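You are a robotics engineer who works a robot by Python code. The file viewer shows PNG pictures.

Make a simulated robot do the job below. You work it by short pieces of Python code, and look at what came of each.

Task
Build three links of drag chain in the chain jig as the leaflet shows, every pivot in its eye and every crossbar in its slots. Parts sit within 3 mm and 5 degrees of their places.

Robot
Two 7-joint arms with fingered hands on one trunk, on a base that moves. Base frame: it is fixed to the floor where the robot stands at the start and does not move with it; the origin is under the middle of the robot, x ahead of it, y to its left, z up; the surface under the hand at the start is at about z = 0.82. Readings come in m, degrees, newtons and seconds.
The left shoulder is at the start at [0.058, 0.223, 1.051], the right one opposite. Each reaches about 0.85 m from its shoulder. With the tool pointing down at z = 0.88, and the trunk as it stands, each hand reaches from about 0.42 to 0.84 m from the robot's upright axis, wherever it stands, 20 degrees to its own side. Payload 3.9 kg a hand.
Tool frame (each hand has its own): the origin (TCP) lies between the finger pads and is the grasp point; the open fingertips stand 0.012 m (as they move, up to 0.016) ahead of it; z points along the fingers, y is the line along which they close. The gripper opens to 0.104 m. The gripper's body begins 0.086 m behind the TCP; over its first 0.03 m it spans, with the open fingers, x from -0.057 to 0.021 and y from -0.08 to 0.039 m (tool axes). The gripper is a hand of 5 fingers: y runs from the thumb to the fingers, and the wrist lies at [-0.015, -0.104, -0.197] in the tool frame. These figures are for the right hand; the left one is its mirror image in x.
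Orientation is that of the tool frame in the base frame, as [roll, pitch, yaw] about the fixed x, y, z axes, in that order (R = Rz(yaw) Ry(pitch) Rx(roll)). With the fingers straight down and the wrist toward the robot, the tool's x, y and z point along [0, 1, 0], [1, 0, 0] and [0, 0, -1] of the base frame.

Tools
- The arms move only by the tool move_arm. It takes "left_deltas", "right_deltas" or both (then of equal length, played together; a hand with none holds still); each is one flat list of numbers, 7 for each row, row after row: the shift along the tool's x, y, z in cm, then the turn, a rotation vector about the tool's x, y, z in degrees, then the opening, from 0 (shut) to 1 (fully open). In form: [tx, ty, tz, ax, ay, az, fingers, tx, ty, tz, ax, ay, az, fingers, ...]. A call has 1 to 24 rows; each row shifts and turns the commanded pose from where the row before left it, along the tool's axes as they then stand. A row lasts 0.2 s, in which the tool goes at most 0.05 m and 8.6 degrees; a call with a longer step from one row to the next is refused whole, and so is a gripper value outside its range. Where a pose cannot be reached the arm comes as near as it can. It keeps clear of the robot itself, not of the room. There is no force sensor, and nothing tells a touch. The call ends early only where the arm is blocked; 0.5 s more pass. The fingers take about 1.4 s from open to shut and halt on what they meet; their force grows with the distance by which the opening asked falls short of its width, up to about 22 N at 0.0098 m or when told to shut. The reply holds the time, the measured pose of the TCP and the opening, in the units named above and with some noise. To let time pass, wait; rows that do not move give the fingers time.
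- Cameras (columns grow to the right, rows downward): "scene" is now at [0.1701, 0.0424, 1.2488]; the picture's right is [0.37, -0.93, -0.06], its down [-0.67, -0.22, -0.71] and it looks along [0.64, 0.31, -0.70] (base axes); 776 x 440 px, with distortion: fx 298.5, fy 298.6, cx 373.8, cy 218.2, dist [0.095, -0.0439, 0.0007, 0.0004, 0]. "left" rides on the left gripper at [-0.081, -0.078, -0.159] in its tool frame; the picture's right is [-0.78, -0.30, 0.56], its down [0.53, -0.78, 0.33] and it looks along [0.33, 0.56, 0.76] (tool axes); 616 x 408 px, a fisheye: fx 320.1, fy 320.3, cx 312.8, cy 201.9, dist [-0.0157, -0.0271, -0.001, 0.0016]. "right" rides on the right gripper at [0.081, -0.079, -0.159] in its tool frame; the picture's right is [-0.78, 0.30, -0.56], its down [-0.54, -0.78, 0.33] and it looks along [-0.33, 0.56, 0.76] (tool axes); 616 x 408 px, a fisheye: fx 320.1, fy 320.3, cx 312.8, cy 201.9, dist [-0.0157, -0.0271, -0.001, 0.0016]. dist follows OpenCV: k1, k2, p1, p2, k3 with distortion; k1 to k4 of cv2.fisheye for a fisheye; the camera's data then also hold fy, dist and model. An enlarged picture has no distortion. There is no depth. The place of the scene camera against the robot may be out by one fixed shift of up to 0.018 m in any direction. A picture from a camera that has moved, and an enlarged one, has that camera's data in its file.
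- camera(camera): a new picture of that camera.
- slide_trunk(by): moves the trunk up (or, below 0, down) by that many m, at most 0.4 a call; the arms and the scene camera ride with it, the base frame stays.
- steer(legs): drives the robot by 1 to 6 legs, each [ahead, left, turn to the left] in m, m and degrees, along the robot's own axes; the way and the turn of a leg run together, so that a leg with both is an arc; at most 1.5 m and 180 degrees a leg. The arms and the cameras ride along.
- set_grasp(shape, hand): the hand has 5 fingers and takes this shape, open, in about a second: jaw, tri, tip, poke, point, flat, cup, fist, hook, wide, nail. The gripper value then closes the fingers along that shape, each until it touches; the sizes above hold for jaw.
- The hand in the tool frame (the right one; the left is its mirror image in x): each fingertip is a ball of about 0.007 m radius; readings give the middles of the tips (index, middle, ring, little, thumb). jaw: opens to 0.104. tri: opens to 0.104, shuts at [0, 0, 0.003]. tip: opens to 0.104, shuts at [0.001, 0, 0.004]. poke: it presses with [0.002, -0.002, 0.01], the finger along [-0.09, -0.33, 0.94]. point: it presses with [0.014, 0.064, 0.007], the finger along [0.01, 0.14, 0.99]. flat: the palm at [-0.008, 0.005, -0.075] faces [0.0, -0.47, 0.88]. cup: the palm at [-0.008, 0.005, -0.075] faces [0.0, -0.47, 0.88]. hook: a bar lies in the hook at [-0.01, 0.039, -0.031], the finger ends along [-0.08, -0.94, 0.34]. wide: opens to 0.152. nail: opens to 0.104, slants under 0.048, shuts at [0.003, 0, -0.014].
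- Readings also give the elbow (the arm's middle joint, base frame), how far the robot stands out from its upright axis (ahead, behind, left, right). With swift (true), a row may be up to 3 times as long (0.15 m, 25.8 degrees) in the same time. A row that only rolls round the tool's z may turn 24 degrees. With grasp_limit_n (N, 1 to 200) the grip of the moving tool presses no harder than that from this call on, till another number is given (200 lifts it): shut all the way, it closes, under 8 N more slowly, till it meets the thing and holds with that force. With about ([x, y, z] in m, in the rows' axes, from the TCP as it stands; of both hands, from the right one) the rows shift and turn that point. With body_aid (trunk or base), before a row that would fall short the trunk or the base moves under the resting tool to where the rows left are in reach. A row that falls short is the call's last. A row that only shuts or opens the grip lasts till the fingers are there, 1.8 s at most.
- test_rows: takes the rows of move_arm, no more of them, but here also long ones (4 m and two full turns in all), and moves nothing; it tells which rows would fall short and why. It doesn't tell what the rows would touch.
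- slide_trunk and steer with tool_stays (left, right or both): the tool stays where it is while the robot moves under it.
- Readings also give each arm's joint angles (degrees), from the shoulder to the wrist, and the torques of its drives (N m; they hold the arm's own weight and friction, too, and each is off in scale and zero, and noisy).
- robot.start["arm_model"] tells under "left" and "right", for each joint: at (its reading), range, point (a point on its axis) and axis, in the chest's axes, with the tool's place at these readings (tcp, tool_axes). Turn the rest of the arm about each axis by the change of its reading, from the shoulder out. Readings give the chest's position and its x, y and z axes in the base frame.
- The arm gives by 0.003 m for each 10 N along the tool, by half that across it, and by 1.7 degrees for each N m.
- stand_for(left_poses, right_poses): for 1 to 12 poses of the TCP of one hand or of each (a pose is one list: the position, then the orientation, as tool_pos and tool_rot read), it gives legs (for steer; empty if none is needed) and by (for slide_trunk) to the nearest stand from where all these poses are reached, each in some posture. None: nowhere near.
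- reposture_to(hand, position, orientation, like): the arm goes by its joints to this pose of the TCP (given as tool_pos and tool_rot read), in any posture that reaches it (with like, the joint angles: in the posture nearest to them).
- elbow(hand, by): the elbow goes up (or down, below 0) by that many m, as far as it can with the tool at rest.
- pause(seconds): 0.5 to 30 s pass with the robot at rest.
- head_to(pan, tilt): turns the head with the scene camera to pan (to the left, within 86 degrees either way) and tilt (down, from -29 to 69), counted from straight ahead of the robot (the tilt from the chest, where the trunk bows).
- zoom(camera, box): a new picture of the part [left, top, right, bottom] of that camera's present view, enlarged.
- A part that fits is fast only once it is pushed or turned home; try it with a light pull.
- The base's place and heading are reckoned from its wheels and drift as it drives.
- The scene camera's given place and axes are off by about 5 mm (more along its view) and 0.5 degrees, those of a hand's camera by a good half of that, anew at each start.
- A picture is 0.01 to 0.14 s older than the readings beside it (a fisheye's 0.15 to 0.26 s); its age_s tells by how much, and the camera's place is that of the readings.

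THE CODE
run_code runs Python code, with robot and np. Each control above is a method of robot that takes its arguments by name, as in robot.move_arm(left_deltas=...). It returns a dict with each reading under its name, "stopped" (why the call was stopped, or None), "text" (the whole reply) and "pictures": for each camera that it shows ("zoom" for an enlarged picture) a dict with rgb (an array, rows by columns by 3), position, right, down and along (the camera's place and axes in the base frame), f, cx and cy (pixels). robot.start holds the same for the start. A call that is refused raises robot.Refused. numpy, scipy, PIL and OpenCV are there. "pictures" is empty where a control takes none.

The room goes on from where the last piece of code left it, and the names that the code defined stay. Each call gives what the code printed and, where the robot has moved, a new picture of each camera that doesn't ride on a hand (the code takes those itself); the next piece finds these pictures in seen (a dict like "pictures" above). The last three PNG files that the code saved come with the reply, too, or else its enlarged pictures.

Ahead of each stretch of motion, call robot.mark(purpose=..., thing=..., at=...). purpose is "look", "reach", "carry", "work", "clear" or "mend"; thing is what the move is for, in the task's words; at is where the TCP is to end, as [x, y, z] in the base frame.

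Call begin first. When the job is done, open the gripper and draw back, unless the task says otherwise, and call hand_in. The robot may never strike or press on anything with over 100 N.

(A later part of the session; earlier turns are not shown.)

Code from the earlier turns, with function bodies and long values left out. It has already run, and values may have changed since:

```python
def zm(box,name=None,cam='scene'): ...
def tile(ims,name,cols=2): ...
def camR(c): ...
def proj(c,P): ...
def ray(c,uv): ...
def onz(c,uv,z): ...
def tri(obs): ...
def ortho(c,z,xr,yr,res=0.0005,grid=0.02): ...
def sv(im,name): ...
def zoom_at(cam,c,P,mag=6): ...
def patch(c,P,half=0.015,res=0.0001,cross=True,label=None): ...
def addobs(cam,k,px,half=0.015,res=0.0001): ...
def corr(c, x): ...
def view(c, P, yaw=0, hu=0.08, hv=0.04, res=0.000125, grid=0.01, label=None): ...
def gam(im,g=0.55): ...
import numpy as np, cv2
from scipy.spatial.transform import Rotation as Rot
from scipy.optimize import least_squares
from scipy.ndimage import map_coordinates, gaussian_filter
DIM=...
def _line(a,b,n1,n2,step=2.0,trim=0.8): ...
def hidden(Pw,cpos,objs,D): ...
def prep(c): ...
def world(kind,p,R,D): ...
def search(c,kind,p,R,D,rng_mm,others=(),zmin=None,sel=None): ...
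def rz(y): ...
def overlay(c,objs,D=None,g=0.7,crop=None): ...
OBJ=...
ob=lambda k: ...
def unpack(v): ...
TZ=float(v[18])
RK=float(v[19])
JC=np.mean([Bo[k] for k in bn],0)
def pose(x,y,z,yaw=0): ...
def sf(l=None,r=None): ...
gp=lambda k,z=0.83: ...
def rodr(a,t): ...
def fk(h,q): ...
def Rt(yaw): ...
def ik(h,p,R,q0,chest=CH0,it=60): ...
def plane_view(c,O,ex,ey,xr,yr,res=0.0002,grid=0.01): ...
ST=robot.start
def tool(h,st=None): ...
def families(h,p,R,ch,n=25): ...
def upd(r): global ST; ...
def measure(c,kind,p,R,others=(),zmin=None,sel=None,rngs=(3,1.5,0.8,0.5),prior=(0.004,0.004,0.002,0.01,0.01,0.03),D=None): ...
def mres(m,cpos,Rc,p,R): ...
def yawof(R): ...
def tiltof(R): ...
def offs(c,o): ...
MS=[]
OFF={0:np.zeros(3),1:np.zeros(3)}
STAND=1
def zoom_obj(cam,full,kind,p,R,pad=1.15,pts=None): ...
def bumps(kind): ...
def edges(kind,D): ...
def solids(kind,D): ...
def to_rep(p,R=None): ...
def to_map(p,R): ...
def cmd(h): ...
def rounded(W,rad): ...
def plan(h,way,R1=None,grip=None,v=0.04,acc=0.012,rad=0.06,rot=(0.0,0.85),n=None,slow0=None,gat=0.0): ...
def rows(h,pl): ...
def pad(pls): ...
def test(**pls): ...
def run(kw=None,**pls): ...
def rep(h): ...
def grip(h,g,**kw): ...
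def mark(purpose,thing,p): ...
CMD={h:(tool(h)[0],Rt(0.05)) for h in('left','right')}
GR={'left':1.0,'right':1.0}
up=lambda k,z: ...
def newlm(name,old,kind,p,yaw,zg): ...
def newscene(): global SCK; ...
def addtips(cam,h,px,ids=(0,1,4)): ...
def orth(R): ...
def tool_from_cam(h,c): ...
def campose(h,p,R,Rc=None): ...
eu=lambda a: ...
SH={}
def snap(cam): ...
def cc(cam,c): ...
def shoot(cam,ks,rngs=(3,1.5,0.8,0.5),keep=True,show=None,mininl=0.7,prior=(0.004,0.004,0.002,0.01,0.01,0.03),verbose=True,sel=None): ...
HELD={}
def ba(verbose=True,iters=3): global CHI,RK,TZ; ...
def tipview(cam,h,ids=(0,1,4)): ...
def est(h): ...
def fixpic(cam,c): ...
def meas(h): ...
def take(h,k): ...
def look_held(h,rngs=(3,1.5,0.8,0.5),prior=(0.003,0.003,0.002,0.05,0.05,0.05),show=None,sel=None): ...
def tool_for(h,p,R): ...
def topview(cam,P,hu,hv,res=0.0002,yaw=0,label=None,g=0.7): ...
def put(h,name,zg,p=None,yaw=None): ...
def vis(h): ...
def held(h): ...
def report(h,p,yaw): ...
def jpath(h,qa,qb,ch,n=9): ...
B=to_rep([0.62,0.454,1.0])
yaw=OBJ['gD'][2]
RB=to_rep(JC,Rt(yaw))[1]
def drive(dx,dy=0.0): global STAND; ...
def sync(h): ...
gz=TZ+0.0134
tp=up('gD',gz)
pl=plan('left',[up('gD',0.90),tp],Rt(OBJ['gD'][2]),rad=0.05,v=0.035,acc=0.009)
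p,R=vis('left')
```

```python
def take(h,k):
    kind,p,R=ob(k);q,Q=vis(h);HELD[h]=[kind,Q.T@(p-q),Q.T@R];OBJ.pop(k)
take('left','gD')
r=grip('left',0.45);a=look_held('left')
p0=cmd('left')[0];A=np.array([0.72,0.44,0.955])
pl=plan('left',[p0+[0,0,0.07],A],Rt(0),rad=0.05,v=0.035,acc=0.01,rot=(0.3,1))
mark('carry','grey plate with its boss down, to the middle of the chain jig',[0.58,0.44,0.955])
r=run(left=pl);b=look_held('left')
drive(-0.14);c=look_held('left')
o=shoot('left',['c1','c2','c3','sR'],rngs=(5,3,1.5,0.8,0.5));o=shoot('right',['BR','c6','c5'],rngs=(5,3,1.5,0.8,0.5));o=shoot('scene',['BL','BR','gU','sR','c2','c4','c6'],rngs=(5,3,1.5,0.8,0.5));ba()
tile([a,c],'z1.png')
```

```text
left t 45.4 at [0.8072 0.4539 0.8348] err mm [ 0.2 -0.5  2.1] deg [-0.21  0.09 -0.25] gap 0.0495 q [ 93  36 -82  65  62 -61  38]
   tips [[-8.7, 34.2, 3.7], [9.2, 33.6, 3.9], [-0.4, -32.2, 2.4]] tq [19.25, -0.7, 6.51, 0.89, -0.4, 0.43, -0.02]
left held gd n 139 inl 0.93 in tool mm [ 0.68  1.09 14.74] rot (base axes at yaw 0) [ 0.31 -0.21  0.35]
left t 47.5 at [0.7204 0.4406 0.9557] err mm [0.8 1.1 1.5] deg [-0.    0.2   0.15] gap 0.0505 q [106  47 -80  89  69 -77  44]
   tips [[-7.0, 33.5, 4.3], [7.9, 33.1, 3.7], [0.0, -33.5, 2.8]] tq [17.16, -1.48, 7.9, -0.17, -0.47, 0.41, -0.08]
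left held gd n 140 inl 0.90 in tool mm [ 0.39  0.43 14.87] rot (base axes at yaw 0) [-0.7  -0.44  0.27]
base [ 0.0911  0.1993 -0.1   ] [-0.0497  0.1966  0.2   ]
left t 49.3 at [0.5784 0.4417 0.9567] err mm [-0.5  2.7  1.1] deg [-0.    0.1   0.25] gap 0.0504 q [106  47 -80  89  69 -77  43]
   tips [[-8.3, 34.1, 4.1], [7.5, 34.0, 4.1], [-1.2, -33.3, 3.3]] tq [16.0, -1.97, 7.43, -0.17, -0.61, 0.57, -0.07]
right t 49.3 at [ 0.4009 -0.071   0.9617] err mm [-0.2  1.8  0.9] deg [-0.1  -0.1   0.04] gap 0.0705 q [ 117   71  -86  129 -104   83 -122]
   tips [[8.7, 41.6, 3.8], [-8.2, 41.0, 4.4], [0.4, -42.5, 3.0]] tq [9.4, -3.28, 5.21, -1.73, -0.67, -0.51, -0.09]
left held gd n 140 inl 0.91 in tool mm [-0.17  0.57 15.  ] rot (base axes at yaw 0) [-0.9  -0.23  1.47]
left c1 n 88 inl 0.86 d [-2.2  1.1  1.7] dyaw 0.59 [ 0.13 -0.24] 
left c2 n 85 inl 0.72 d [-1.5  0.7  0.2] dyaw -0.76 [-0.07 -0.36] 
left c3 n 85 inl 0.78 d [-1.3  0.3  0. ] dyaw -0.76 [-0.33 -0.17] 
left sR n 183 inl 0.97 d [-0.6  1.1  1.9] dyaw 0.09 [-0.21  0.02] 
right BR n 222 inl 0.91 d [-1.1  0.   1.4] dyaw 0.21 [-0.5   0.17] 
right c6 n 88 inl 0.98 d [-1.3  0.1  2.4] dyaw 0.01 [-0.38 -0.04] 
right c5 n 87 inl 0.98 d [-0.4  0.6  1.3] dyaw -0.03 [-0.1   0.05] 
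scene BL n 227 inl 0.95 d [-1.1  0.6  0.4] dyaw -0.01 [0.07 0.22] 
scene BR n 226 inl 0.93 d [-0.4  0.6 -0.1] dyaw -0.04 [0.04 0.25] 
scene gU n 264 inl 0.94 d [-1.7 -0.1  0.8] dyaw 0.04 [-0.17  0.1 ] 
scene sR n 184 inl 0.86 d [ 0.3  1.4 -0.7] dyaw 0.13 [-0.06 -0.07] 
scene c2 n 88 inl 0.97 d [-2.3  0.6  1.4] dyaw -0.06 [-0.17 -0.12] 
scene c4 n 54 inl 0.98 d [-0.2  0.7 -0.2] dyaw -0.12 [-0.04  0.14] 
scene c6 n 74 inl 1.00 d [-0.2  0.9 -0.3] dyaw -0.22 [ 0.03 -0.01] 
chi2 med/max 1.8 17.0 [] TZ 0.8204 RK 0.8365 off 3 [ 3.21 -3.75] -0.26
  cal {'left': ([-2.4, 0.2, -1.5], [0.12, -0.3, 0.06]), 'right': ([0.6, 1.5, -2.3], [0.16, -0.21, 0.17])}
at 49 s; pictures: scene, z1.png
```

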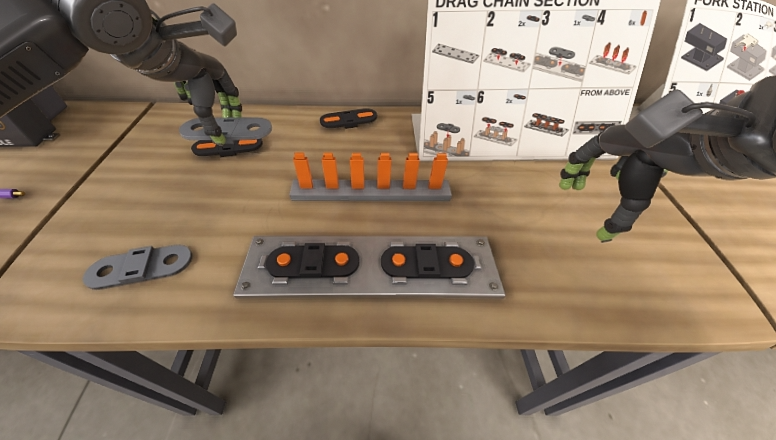

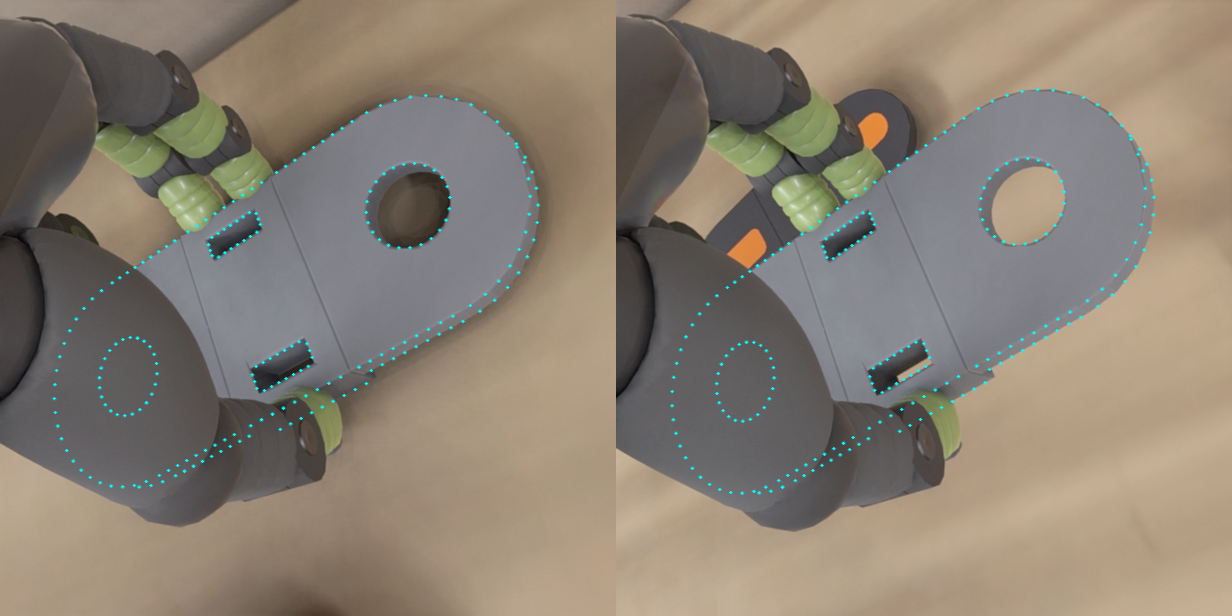

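```python
sync('left');sync('right')
def loc(k,v): return OBJ[k][1]+rz(OBJ[k][2])@np.array(v)/1000
def gd_target():
    a=loc('BL',[0,-45,0]);b=loc('BR',[0,45,0]);d=a-b
    return (a+b)/2,float(np.degrees(np.arctan2(-d[0],d[1]))),np.linalg.norm(d)
T,yw,dd=gd_target();print(T,yw,dd)
tp,tR=tool_for('left',T+[0,0,0.0125],rz(yw))
pl=plan('left',[[0.44,0.27,0.95],np.r_[tp[:2],0.90],tp],tR,rad=[0.06,0.03],v=0.035,acc=0.01);test(left=pl)
mark('carry','grey plate with its boss down, onto the two inner pivots',tp)
r=run(left=pl)
a=look_held('left',show='z1.png');o=shoot('left',['BR','c2','c3','c4'],show='z2.png');ba(False)
T,yw,dd=gd_target();report('left',T,yw)
```

```text
[0.3944 0.2015 0.8326] -0.5001117477251561 0.09004605013060898
{'left': 14} every row is in reach
left fingertips at the last pose, as now bent (base frame): [[0.426, 0.196, 0.858], [0.427, 0.212, 0.859], [0.389, 0.229, 0.928], [0.388, 0.241, 0.933], [0.359, 0.205, 0.86]]
left t 52.4 at [0.395  0.2012 0.8612] err mm [ 2.1 -0.5  2.1] deg [-0.29  0.07  0.41] gap 0.0509 q [101  21 -89 121  55 -96  96]
   tips [[-9.0, 34.1, 3.8], [9.5, 33.9, 4.2], [0.4, -33.2, 3.7]] tq [14.63, -0.78, 6.91, 0.08, -0.97, -0.12, -0.01]
left held gd n 138 inl 0.86 in tool mm [ 0.47  0.49 14.82] rot (base axes at yaw 0) [ 0.5  -0.07  0.35]
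left BR n 162 inl 0.66 d [ 0.4  1.5 -0.6] dyaw 0.19 [-0.14  0.11] DROPPED
left c2 n 43 inl 0.95 d [ 2.4  1.8 -1. ] dyaw -1.10 [-0.05  0.12] 
left c3 n 73 inl 0.92 d [ 2.3  1.7 -3.3] dyaw -0.67 [0.1  0.11] 
left c4 n 67 inl 0.88 d [ 0.9  1.3 -1.1] dyaw 0.36 [0.07 0.07] 
held - target mm [-0.27 -0.96 15.02] dyaw -0.71 tilt [ 0.23 -1.12] | vis-cmd [ 0.2 -1.1  2.3]
at 52 s; pictures: scene, z1.png, z2.png
```

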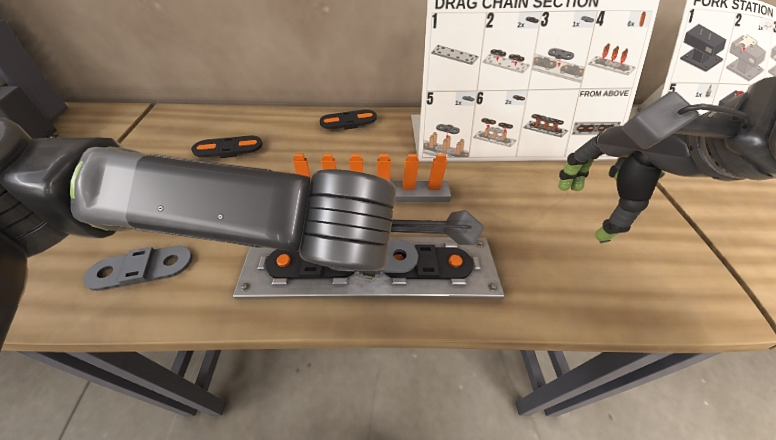

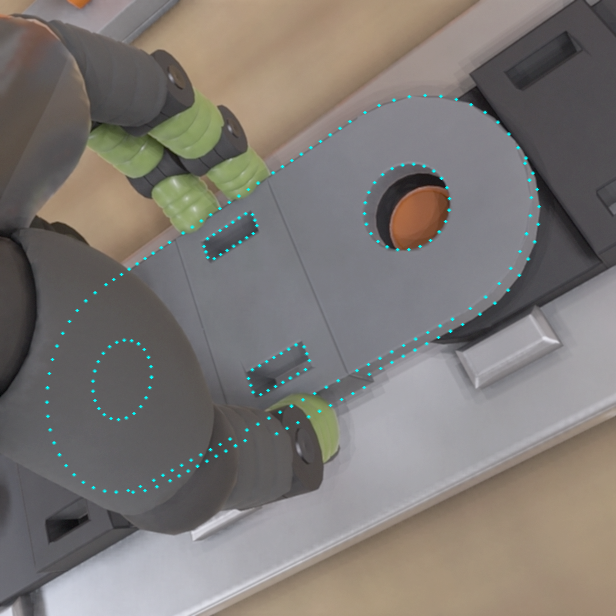

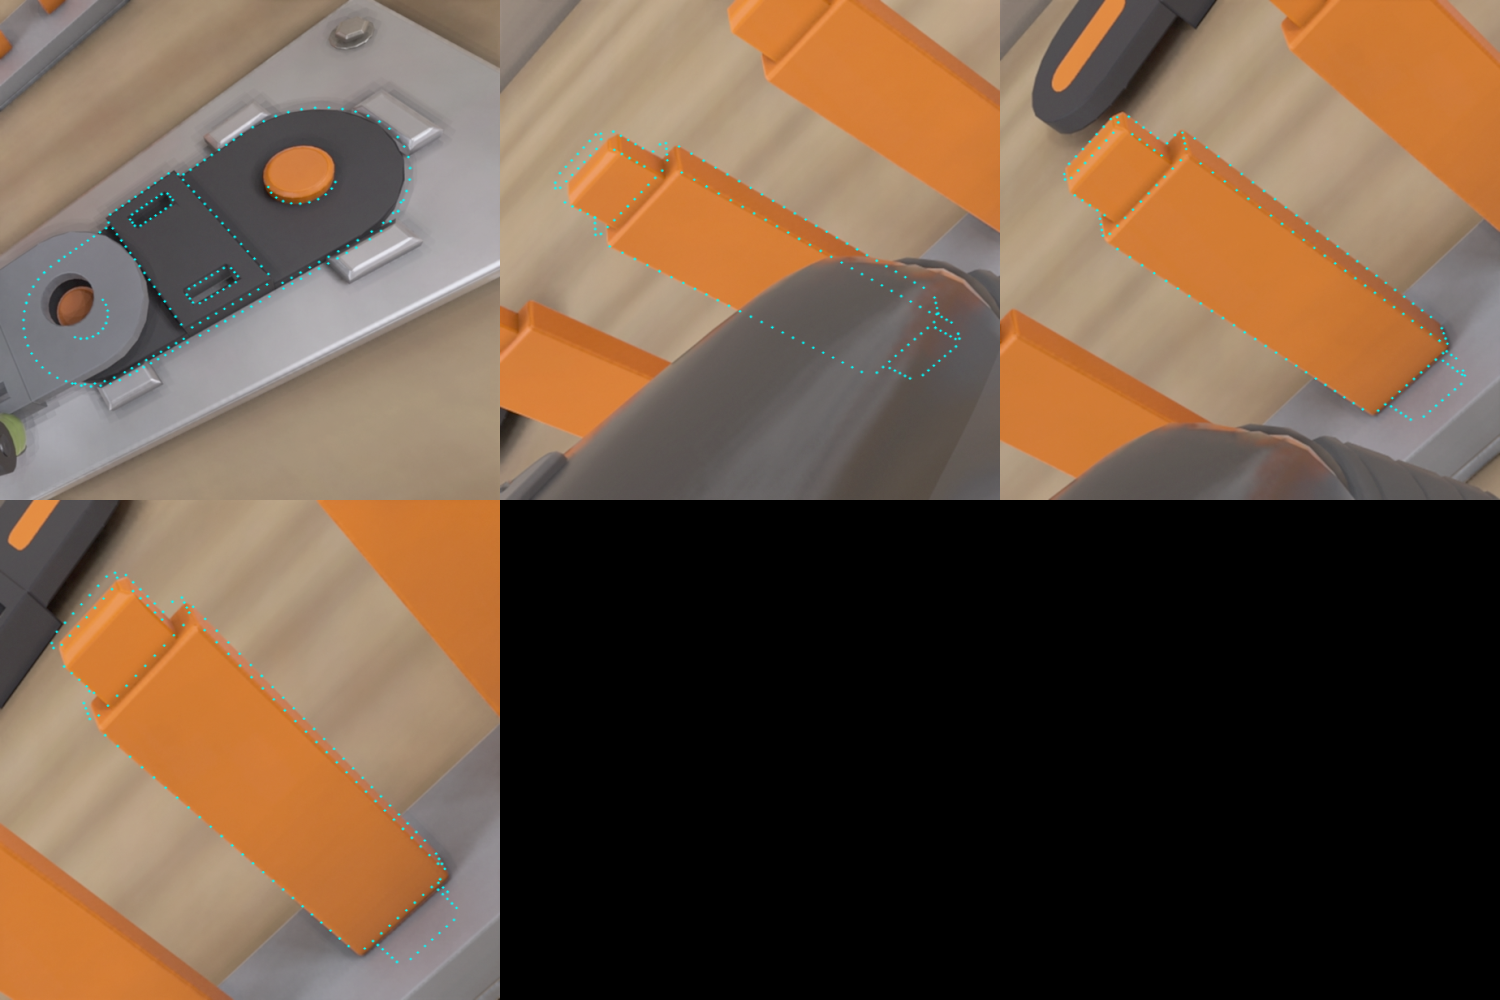

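```python
def coarse(c,kind,p,R,others,zmin,sel,rng=4.0):
    P,T,N1,N2=world(kind,p,R,DIM);V=c['position']-P;V/=np.linalg.norm(V,axis=1)[:,None];f1=(N1*V).sum(1);f2=(N2*V).sum(1)
    ok=(f1>0.08)|(f2>0.08)
    if kind=='bar': ok&=(f1*f2<0)
    ok&=~hidden(P,c['position'],[(kind,p,R)]+list(others),DIM)
    if zmin is not None: ok&=P[:,2]>zmin
    if sel is not None: ok&=sel(edges(kind,DIM),P)
    if ok.sum()<12: return p
    P=P[ok];uv=proj(c,P);t=proj(c,P+T[ok]*1e-3)-uv;t/=np.linalg.norm(t,axis=1)[:,None];n=np.c_[-t[:,1],t[:,0]]
    ppm=c['f']/np.median((P-c['position'])@camR(c)[2])/1000;sg=max(0.3*ppm,0.8)
    g=gaussian_filter(prep(c),(sg,sg,0));gy,gx=np.gradient(g,axis=(0,1));gx=(gx*sg).astype(np.float32);gy=(gy*sg).astype(np.float32)
    d=P.mean(0)-c['position'];d/=np.linalg.norm(d);e1=np.cross(d,[0.3,0.2,1]);e1/=np.linalg.norm(e1);e2=np.cross(d,e1)
    J1=proj(c,P+e1*1e-3)-uv;J2=proj(c,P+e2*1e-3)-uv;s=np.arange(-rng,rng+1e-6,0.25);A,B=[x.ravel() for x in np.meshgrid(s,s)]
    U=(uv[None]+A[:,None,None]*J1[None]+B[:,None,None]*J2[None]).astype(np.float32)
    G=cv2.remap(gx,U[...,0],U[...,1],cv2.INTER_LINEAR)*n[None,:,0,None]+cv2.remap(gy,U[...,0],U[...,1],cv2.INTER_LINEAR)*n[None,:,1,None]
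    sc=np.tanh(np.linalg.norm(G,axis=2)/6).sum(1)*(1-0.002*(A*A+B*B));i=sc.argmax()
    return p+(A[i]*e1+B[i]*e2)*1e-3
_measure0=measure
def measure(c,kind,p,R,others=(),zmin=None,sel=None,rngs=(3,1.5,0.8,0.5),prior=(0.004,0.004,0.002,0.01,0.01,0.03),D=None):
    best=None
    p1=coarse(c,kind,p,R,others,zmin,sel,max(rngs[0],2)+1)
    for q,rg in((p1,(1.0,0.7,0.5,0.4)),(p1,(2.0,1.2,0.7,0.5,0.4))):
        m=_measure0(c,kind,q,R,others,None if zmin is None else zmin+(q[2]-p[2])-0.0004,sel,rg,prior,D)
        if m and(best is None or m['inl']*m['n']>best['inl']*best['n']): best=m
    return best
MS[:]=[m for m in MS if m['shot']!='left@%s'%ST['t']];SH.pop('left@%s'%ST['t'],None)
o=shoot('left',['BR','BL','c3','c4','c5'],show='z2.png');ba()
T,yw,dd=gd_target();report('left',T,yw)
```

```text
left BR n 187 inl 0.87 d [ 1.4  1.3 -2.4] dyaw 0.01 [0.81 0.19] 
left BL n 93 inl 0.74 d [ 1.3  0.4 -2.9] dyaw 0.09 [-0.24  0.16] 
left c3 n 73 inl 0.93 d [ 2.6  1.5 -3.4] dyaw -0.20 [0.14 0.13] 
left c4 n 74 inl 0.92 d [ 0.3  0.8 -2.5] dyaw -0.27 [0.19 0.06] 
left c5 n 54 inl 0.94 d [-0.5  1.1 -1.9] dyaw -0.15 [-0.09 -0.09] 
chi2 med/max 1.7 17.0 [] TZ 0.8204 RK 0.8365 off 3 [ 2.54 -4.3 ] -0.26
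  cal {'left': ([-2.3, 0.1, -1.9], [0.12, -0.32, 0.06]), 'right': ([0.6, 1.5, -2.2], [0.17, -0.22, 0.16])}
held - target mm [-0.94 -1.09 16.83] dyaw -0.77 tilt [ 0.2  -1.16] | vis-cmd [-0.2 -1.2  4.1]
at 52 s; pictures: z2.png
```

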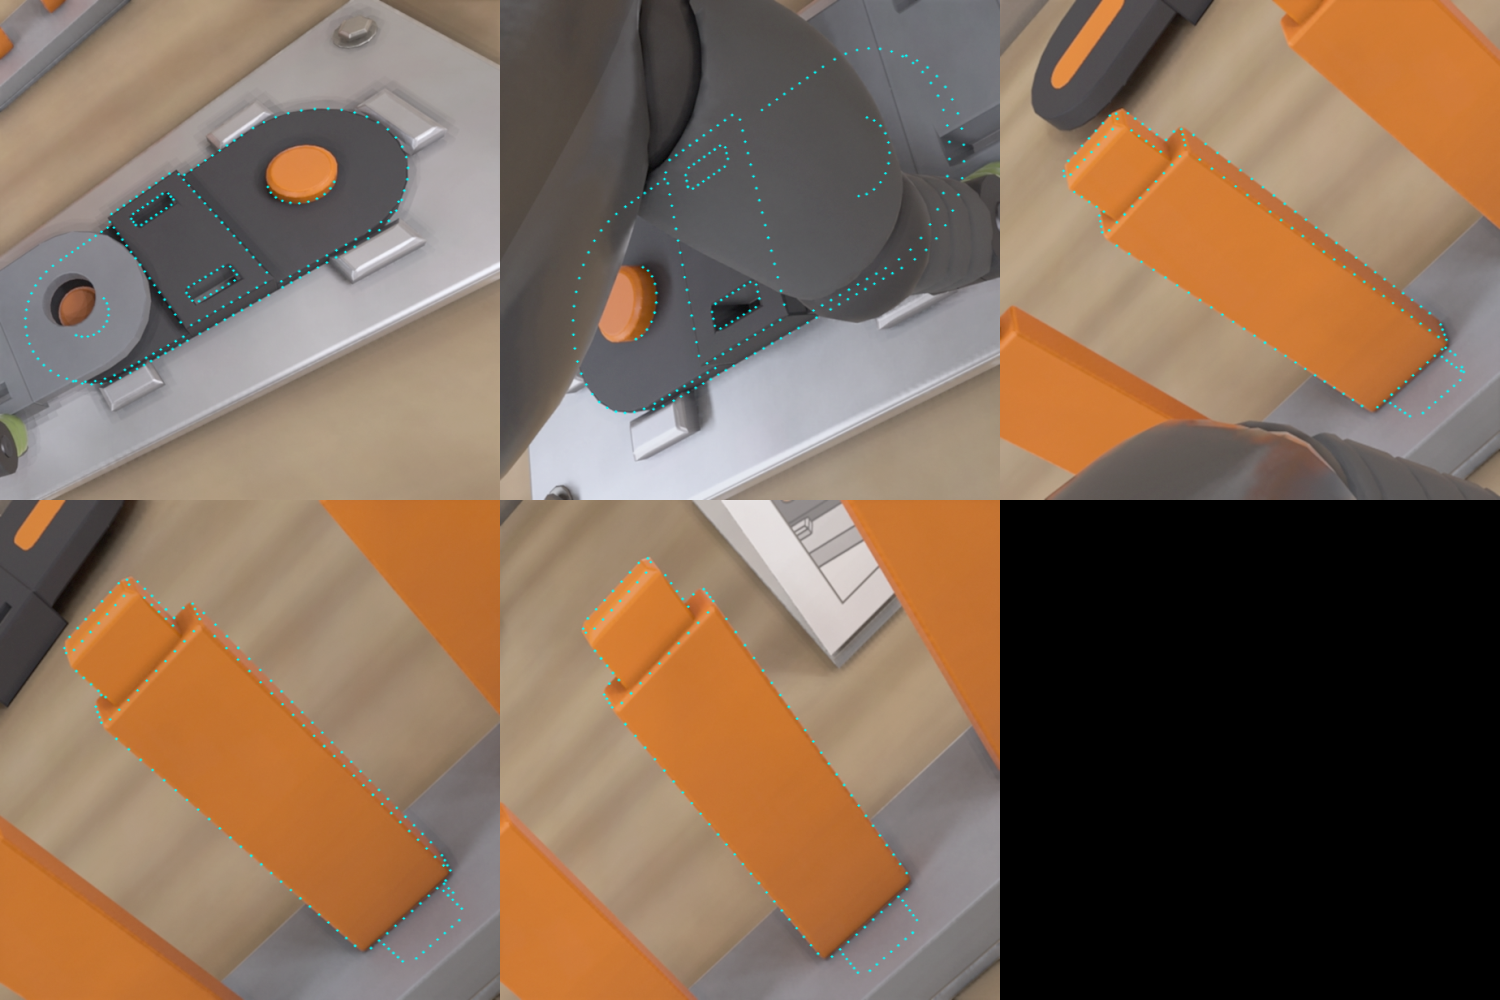

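```python
def settle():
    upd(robot.pause(seconds=0.5))
t_old='left@%s'%ST['t'];print(snap('left')['age_s'],robot.camera(camera='left')['taken'])
settle();rep('left')
a=look_held('left');o=shoot('left',['BR','BL','c3','c4','c5']);ba()
T,yw,dd=gd_target();report('left',T,yw)
```

```text
0.201 
left t 52.9 at [0.3955 0.2004 0.8624] err mm [ 2.2 -0.5  2.3] deg [-0.29  0.07  0.41] gap 0.0509 q [101  21 -89 121  55 -96  96]
   tips [[-9.0, 34.1, 3.8], [9.5, 33.9, 4.2], [0.4, -33.2, 3.7]] tq [15.16, -0.22, 6.97, 0.09, -0.89, -0.2, -0.03]
left held gd n 138 inl 0.88 in tool mm [ 0.36  0.35 14.52] rot (base axes at yaw 0) [ 0.56 -0.06  0.36]
left BR n 190 inl 0.87 d [2.3 0.9 0.1] dyaw 0.02 [0.37 0.41] 
left BL n 96 inl 0.78 d [ 2.3  1.6 -0.6] dyaw -0.09 [-0.05  0.04] 
left c3 n 87 inl 0.91 d [1.6 0.6 0.2] dyaw -1.11 [0.9  0.42] 
left c4 n 88 inl 0.91 d [1.3 0.7 0.7] dyaw -0.54 [0.43 0.1 ] 
left c5 n 54 inl 0.96 d [-0.   0.9  1.4] dyaw -0.27 [ 0.01 -0.12] 
chi2 med/max 1.9 18.8 [] TZ 0.8204 RK 0.8365 off 3 [ 1.99 -4.54] -0.257
  cal {'left': ([-2.2, 0.1, -2.0], [0.12, -0.34, 0.05]), 'right': ([0.6, 1.4, -2.2], [0.17, -0.22, 0.16])}
held - target mm [-0.81 -1.37 15.23] dyaw -0.78 tilt [ 0.19 -1.2 ] | vis-cmd [ 0.6 -1.1  2.2]
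at 53 s; pictures: scene, 510_zoom.png, 512_zoom.png, 514_zoom.png
```

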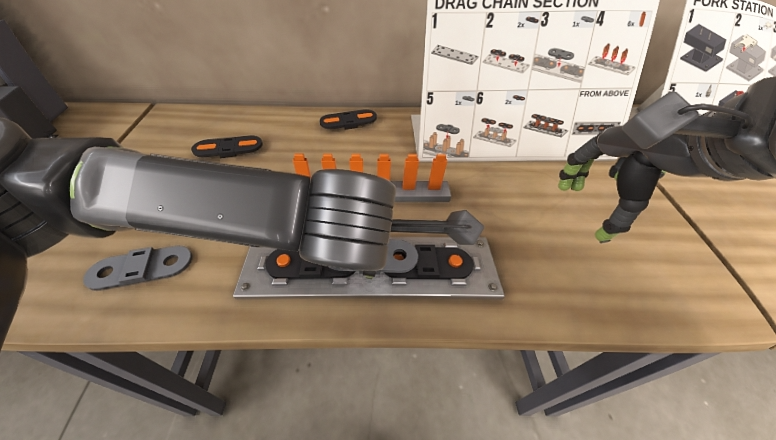

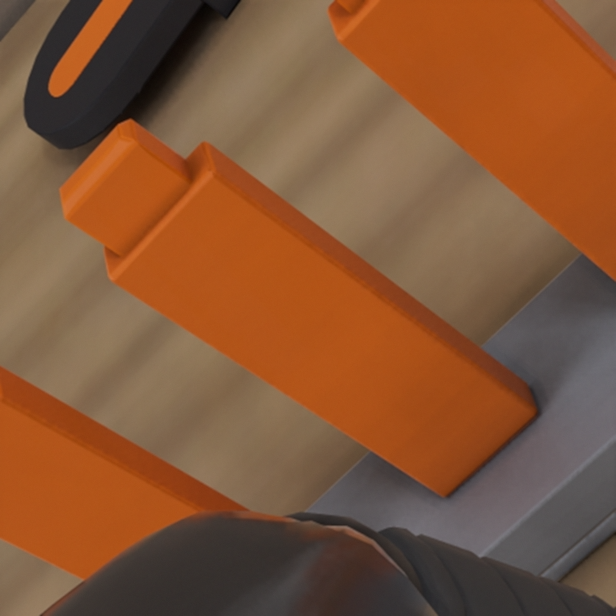

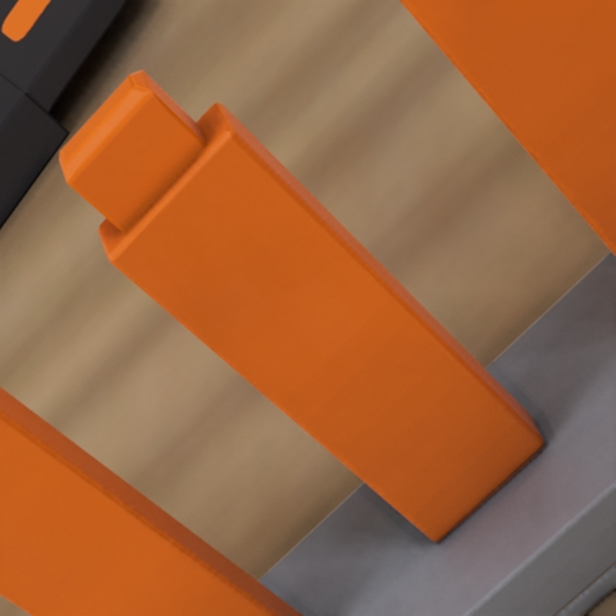

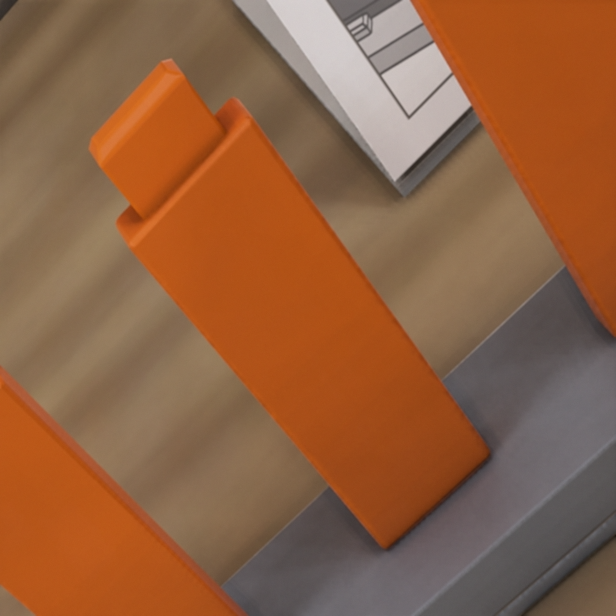

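```python
MS[:]=[m for m in MS if m['shot']!=t_old];ba(False);T,yw,dd=gd_target();e=report('left',T,yw)
def hold(pl,n=2): return pl+[pl[-1]]*n
def corrected(h,T,yw,gain=1.0):
    """commanded tool pose that brings the held part to T, yw"""
    kind,q,R=held(h);p,Rv=vis(h);pc,Rc=cmd(h)
    dR=Rot.from_rotvec(Rot.from_matrix(rz(yw)@R.T).as_rotvec()*gain).as_matrix()
    return pc+(T-dR@(q-p)-p),dR@Rc
tp,tR=corrected('left',T+[0,0,-0.001],yw,0.8);p0=cmd('left')[0]
pl=plan('left',[np.r_[tp[:2],p0[2]-0.004],tp],tR,v=0.004,acc=0.003,rad=0.003,rot=(0,0.4))
mark('carry','grey plate with its boss down, onto the two inner pivots',tp)
r=run(left=hold(pl,1));a=look_held('left',show='z1.png');o=shoot('left',['BR','BL','c3','c4','c5'],verbose=False);ba(False);T,yw,dd=gd_target();e=report('left',T,yw)
```

```text
held - target mm [-0.87 -1.46 15.46] dyaw -0.77 tilt [ 0.2  -1.21] | vis-cmd [ 0.4 -1.4  2.5]
left t 54.4 at [0.395  0.2015 0.8467] err mm [ 1.3 -1.1  3. ] deg [0.27 0.24 0.19] gap 0.0509 q [ 99  22 -91 121  52 -95  97]
   tips [[-9.0, 34.1, 3.8], [9.1, 32.4, 4.1], [-0.7, -32.7, 2.5]] tq [13.74, -0.3, 6.19, 0.57, -0.73, -0.13, -0.01]
left held gd n 139 inl 0.86 in tool mm [ 0.36  0.28 14.68] rot (base axes at yaw 0) [0.4  0.09 0.59]
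held - target mm [-0.04  0.56  0.19] dyaw -0.03 tilt [ 0.41 -0.58] | vis-cmd [ 0.6 -1.   3.8]
at 54 s; pictures: scene, z1.png
```

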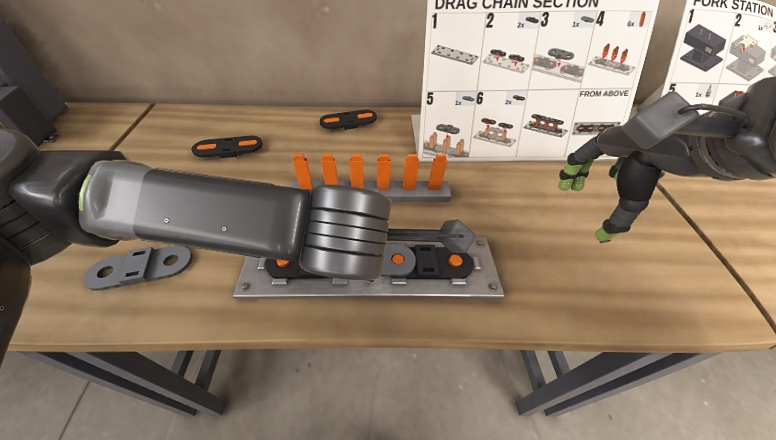

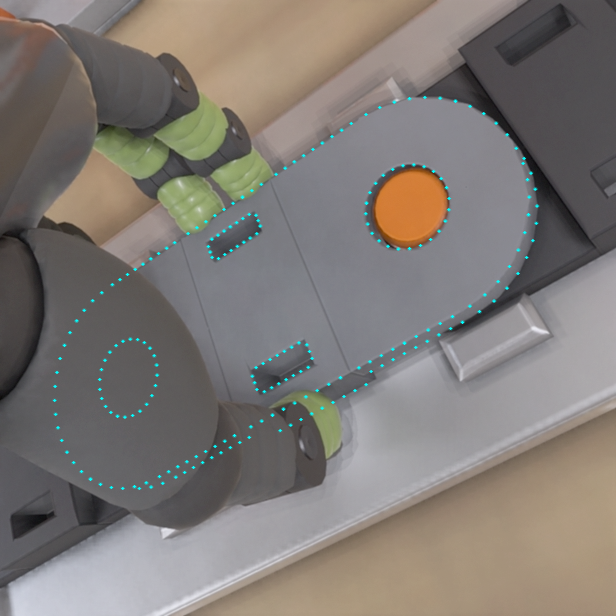

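```python
p0=cmd('left')[0];wait=up('gU',0.90)
mark('clear','grey plate on the pivots',wait)
r=grip('left',0.68);put('left','GD','jig');OBJ['GD'][1][2]=OBJ['BR'][1][2]
CMD['left']=(to_rep(p0+[0.0005,-0.001,0.0025]),CMD['left'][1]);p0=cmd('left')[0]
pl=plan('left',[p0+[0,0,0.075],[0.394,0.50,0.925],wait],Rt(OBJ['gU'][2]),0.72,rad=0.05,rot=(0.3,1),gat=0.2)
pr=plan('right',[up('c6',0.965),up('c6',0.94)],Rt(0.2),0.25,rad=0.04,v=0.03,acc=0.008)
pr=[(*CMD['right'],GR['right'])]*(len(pl)-len(pr))+pr;test(left=pl,right=pr)
mark('reach','first crossbar',up('c6',0.94))
r=run(left=hold(pl,1),right=hold(pr,1))
newscene();o=shoot('scene',['GD','BL','BR','sL','sR','c1','c3','c4'],show='z1.png');o=shoot('right',['c6','c5','c4'],show='z2.png');o=shoot('left',['gU']);ba()
for k in('GD','BL','BR'): print(k,OBJ[k])
```

```text
left t 56.0 at [0.3941 0.202  0.8444] err mm [ 1.1 -1.3  1.4] deg [0.37 0.24 0.29] gap 0.0712 q [ 99  22 -91 121  52 -95  97]
   tips [[-8.5, 43.5, 3.6], [9.7, 41.8, 4.3], [-0.3, -44.6, 2.8]] tq [14.76, -0.96, 6.86, 0.45, -0.83, -0.2, -0.02]
{'left': 14, 'right': 14} every row is in reach
left fingertips at the last pose, as now bent (base frame): [[0.435, 0.568, 0.896], [0.429, 0.585, 0.896], [0.378, 0.589, 0.957], [0.375, 0.6, 0.963], [0.348, 0.556, 0.897]]
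right fingertips at the last pose, as now bent (base frame): [[0.606, 0.092, 0.937], [0.606, 0.075, 0.937], [0.557, 0.057, 0.997], [0.556, 0.045, 1.003], [0.521, 0.082, 0.938]]
left t 60.0 at [0.3945 0.5619 0.8998] err mm [ 0.3  0.3 -0.5] deg [-0.17 -0.14 -0.15] gap 0.0752 q [ 97  86 -78 129  65 -77  58]
   tips [[-8.8, 43.5, 4.2], [9.0, 43.5, 4.1], [0.6, -45.1, 2.6]] tq [7.67, -0.73, 6.76, -0.09, -0.71, 0.27, -0.01]
right t 60.0 at [0.5652 0.0774 0.9404] err mm [0.9 0.8 0.7] deg [-0.3   0.1  -0.23] gap 0.0273 q [ 110   33  -89   92 -113   78 -118]
   tips [[8.4, 20.7, 3.7], [-9.0, 20.3, 4.0], [0.3, -20.8, 3.4]] tq [17.42, 0.37, 6.68, -0.4, -0.59, -0.43, -0.06]
scene GD n 229 inl 0.89 d [ 0.3 -0.6 -0.1] dyaw -0.04 [-0.24 -0.08] 
scene BL n 189 inl 0.93 d [ 0.3  0.2 -0.2] dyaw 0.05 [-0.11  0.1 ] 
scene BR n 185 inl 0.94 d [-0.9  0.6  1.2] dyaw 0.01 [0.27 0.18] 
scene sL n 183 inl 0.93 d [ 0.  -0.1  0.1] dyaw -0.01 [0.02 0.06] 
scene sR n 183 inl 0.88 d [ 0.3 -0.1 -0.2] dyaw 0.04 [-0.09 -0.04] 
scene c1 n 88 inl 0.99 d [ 0.5  0.1 -0.2] dyaw 0.63 [-0.06 -0.07] 
scene c3 n 55 inl 0.96 d [0.1 0.1 0. ] dyaw 0.35 [-0.13 -0.17] 
scene c4 n 55 inl 0.96 d [ 0.3 -0.2 -0.1] dyaw -0.11 [-0.06  0.11] 
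right c6 n 78 inl 0.95 d [ 1.1 -1.1  0.4] dyaw 0.17 [ 0.29 -0.1 ] 
right c5 n 83 inl 0.99 d [ 1.1 -1.2  0.3] dyaw -0.12 [ 0.28 -0.09] 
right c4 n 55 inl 0.95 d [ 1.1 -1.5  0.4] dyaw -0.25 [0.31 0.13] 
left gU n 229 inl 0.93 d [ 2.  -1.3 -0.3] dyaw 0.04 [ 0.11 -0.21] 
chi2 med/max 1.9 23.5 [('left@54.4', 'c3', 24)] TZ 0.8204 RK 0.8366 off 3 [ 1.34 -3.82] -0.23
  cal {'left': ([-2.3, 0.2, -1.7], [0.14, -0.31, 0.07]), 'right': ([0.5, 1.4, -2.3], [0.17, -0.19, 0.2])}
GD ['gd', array([0.3944, 0.2018, 0.8326]), -0.5376004379362012]
BL ['bu', array([0.3943, 0.2916, 0.8326]), 0.7038230446877939]
BR ['bu', array([0.3941, 0.1116, 0.8326]), 0.0965564863514102]
at 60 s; pictures: scene, z1.png, z2.png
```

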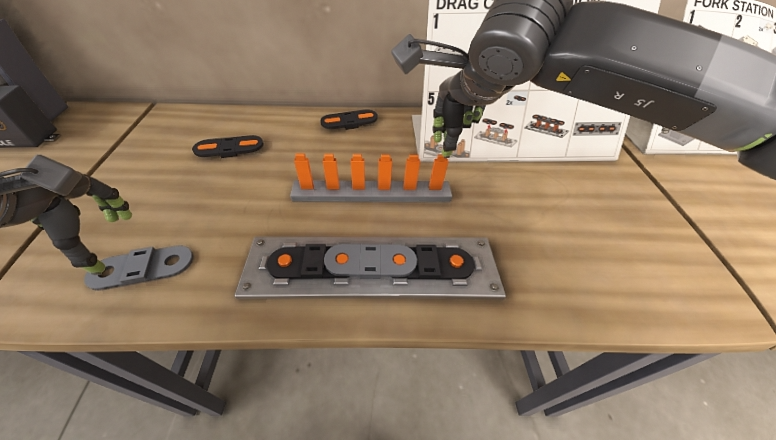

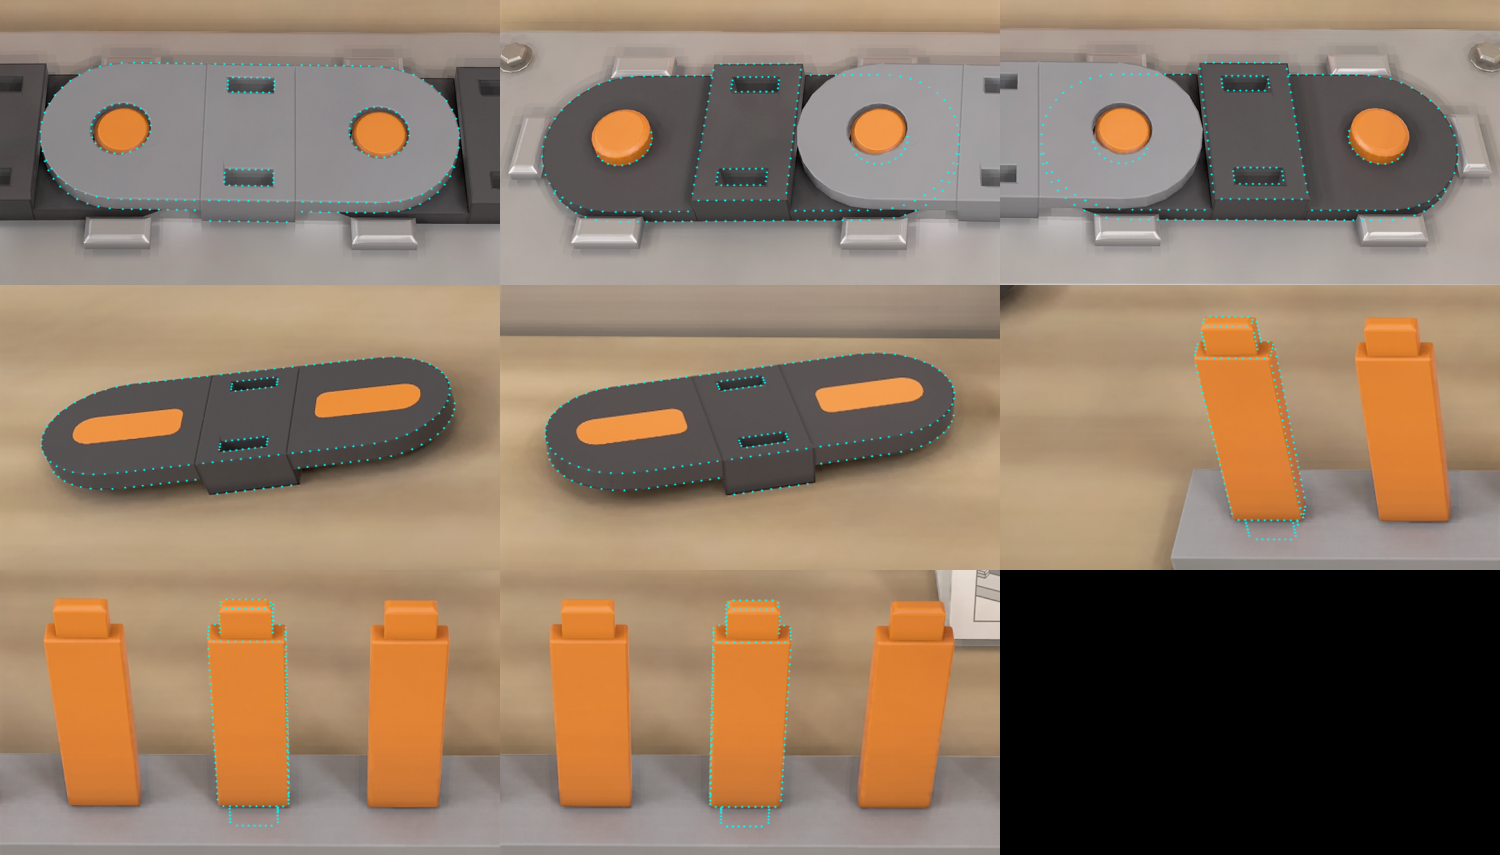

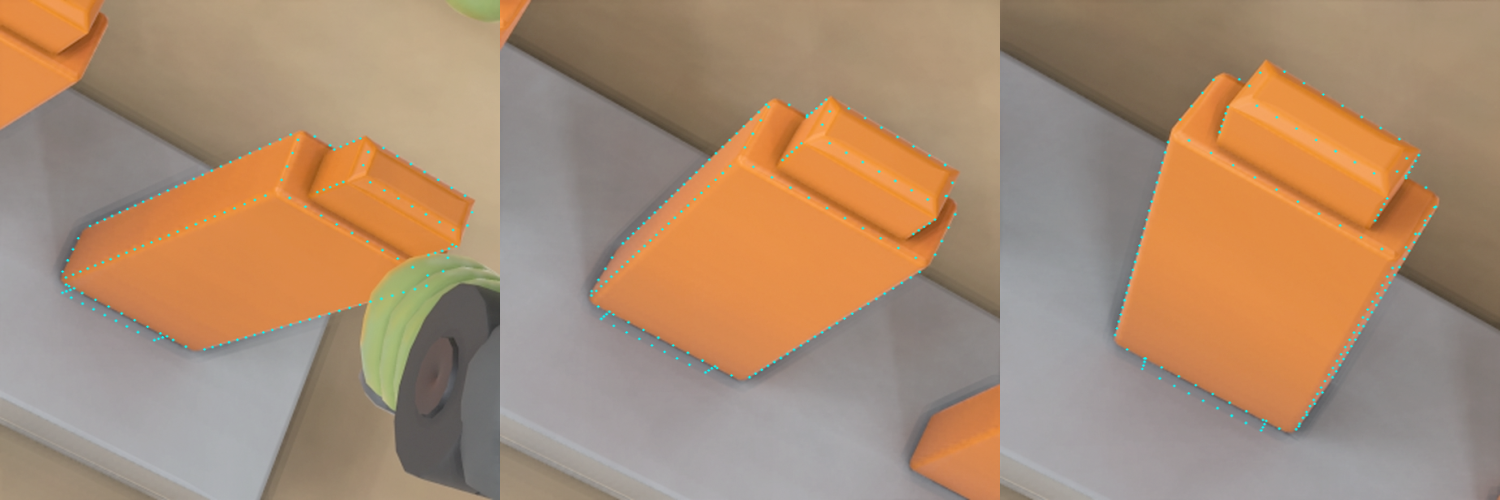

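```python
_edges1=edges
DIM.update(cb=0.6,ct=1.5,bt=4.3,tt=2.9,tl=11.5,bw=12.0,tw=8.0,bl=35.0)
def edges(kind,D):
    if kind!='bar': return _edges1(kind,D)
    E=[];q2=0.7071
    def L(a,b,n1,n2,n):
        a=np.array(a,float);b=np.array(b,float);t=(b-a)/np.linalg.norm(b-a)
        for s in (np.arange(n)+0.8)/(n+0.6): E.append(np.r_[a+(b-a)*s,t,n1,n2])
    def cap(hx,hy,z,c,sz,nx,ny):
        for s in(1,-1):
            L([s*hx,-hy,z-sz*c],[s*hx,hy,z-sz*c],[s,0,0],[s*q2,0,sz*q2],ny);L([s*(hx-c),c-hy,z],[s*(hx-c),hy-c,z],[0,0,sz],[s*q2,0,sz*q2],ny)
            L([-hx,s*hy,z-sz*c],[hx,s*hy,z-sz*c],[0,s,0],[0,s*q2,sz*q2],nx);L([c-hx,s*(hy-c),z],[hx-c,s*(hy-c),z],[0,0,sz],[0,s*q2,sz*q2],nx)
    Ln=2*D['bl']
    for s in(1,-1):
        for q in(1,-1):
            L([s*D['bt'],q*D['bw'],1],[s*D['bt'],q*D['bw'],Ln-1],[s,0,0],[0,q,0],24)
            L([s*D['tt'],q*D['tw'],Ln+0.5],[s*D['tt'],q*D['tw'],Ln+D['tl']-D['ct']],[s,0,0],[0,q,0],6)
            L([s*D['tt'],q*D['tw'],-0.5],[s*D['tt'],q*D['tw'],-D['tl']+D['ct']],[s,0,0],[0,q,0],6)
    cap(D['bt'],D['bw'],0,D['cb'],-1,5,12);cap(D['bt'],D['bw'],Ln,D['cb'],1,5,12)
    cap(D['tt'],D['tw'],-D['tl'],D['ct'],-1,4,10);cap(D['tt'],D['tw'],Ln+D['tl'],D['ct'],1,4,10)
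    return np.array(E)
_solids1=solids
def solids(kind,D):
    if kind!='bar': return _solids1(kind,D)
    return [('b',[-D['bt']+.1,-D['bw']+.1,D['cb']],[D['bt']-.1,D['bw']-.1,2*D['bl']-D['cb']]),('b',[-D['tt']+.1,-D['tw']+.1,-D['tl']+D['ct']],[D['tt']-.1,D['tw']-.1,2*D['bl']+D['tl']-D['ct']])]
BP=[]
for cam,ks in(('right',['c6','c5','c4','c3']),('scene',['c1','c2','c3','c4'])):
    full=snap(cam)
    for k in ks:
        z=zoom_obj(cam,full,*ob(k));prep(z);BP.append((cam,k,cc(cam,z)))
dk2=['bt','bw','bl','tl','tw','tt','cb','ct'];ck=['c%d'%i for i in range(1,7)]
x0=np.r_[[DIM[k]/1000 for k in dk2],np.zeros(6),np.zeros(18)];x=x0.copy()
def un(x):
    D=dict(DIM);D.update(zip(dk2,x[:8]*1000));sh={'right':x[8:11],'scene':x[11:14]}
    return D,sh,{k:(OBJ[k][1]+[a,b,0],rz(OBJ[k][2]+np.degrees(c))) for k,(a,b,c) in zip(ck,x[14:].reshape(6,3))}
for g in(0.8,0.6,0.4,0.4):
    D,sh,O=un(x);M=[(cam,k,c,search(c,'bar',O[k][0]+sh[cam],O[k][1],D,g,[ob(j) for j in ck if j!=k],zmin=RK+sh[cam][2]-1e-4)) for cam,k,c in BP]
    def f(x):
        D,sh,O=un(x);E=edges('bar',D)[:,:3]/1000
        return np.concatenate([((proj(c,E[m[0]]@O[k][1].T+O[k][0]+sh[cam])-m[1])*m[2]).sum(1)*m[3]/0.7 for cam,k,c,m in M]+[x[8:14]/0.0004,(x[14:].reshape(6,3)/[0.0002,0.0001,0.005]).ravel(),(x[6:8]-x0[6:8])/0.0003])
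    s=least_squares(f,x,x_scale=0.001,loss='soft_l1',max_nfev=6);x=s.x;print(round(s.cost,1),len(s.fun),dict(zip(dk2,(x[:8]*1000).round(2).tolist())),x[8:14]*1000)
D,sh,O=un(x)
tile([overlay(c,[('bar',O[k][0]+sh[cam],O[k][1])],D) for cam,k,c in BP[:2]],'z1.png')
```

```text
439.1 643 {'bt': 4.17, 'bw': 11.66, 'bl': 34.92, 'tl': 11.43, 'tw': 8.01, 'tt': 2.87, 'cb': 0.55, 'ct': 1.57} [ 0.0242 -0.0272 -0.0248 -0.0009 -0.1282 -0.0349]
156.4 645 {'bt': 4.22, 'bw': 11.75, 'bl': 34.94, 'tl': 11.39, 'tw': 8.01, 'tt': 2.91, 'cb': 0.46, 'ct': 1.6} [ 0.0415 -0.027  -0.0545 -0.0092 -0.0948 -0.0389]
96.0 647 {'bt': 4.15, 'bw': 11.79, 'bl': 34.9, 'tl': 11.87, 'tw': 8.01, 'tt': 2.96, 'cb': 0.0, 'ct': 2.06} [ 0.166  -0.0666 -0.3631 -0.0975 -0.1393 -0.0891]
92.1 647 {'bt': 4.15, 'bw': 11.79, 'bl': 34.87, 'tl': 11.93, 'tw': 8.01, 'tt': 2.96, 'cb': -0.02, 'ct': 2.1} [ 0.1597 -0.0676 -0.3319 -0.0859 -0.1377 -0.0798]
at 60 s; pictures: z1.png
```

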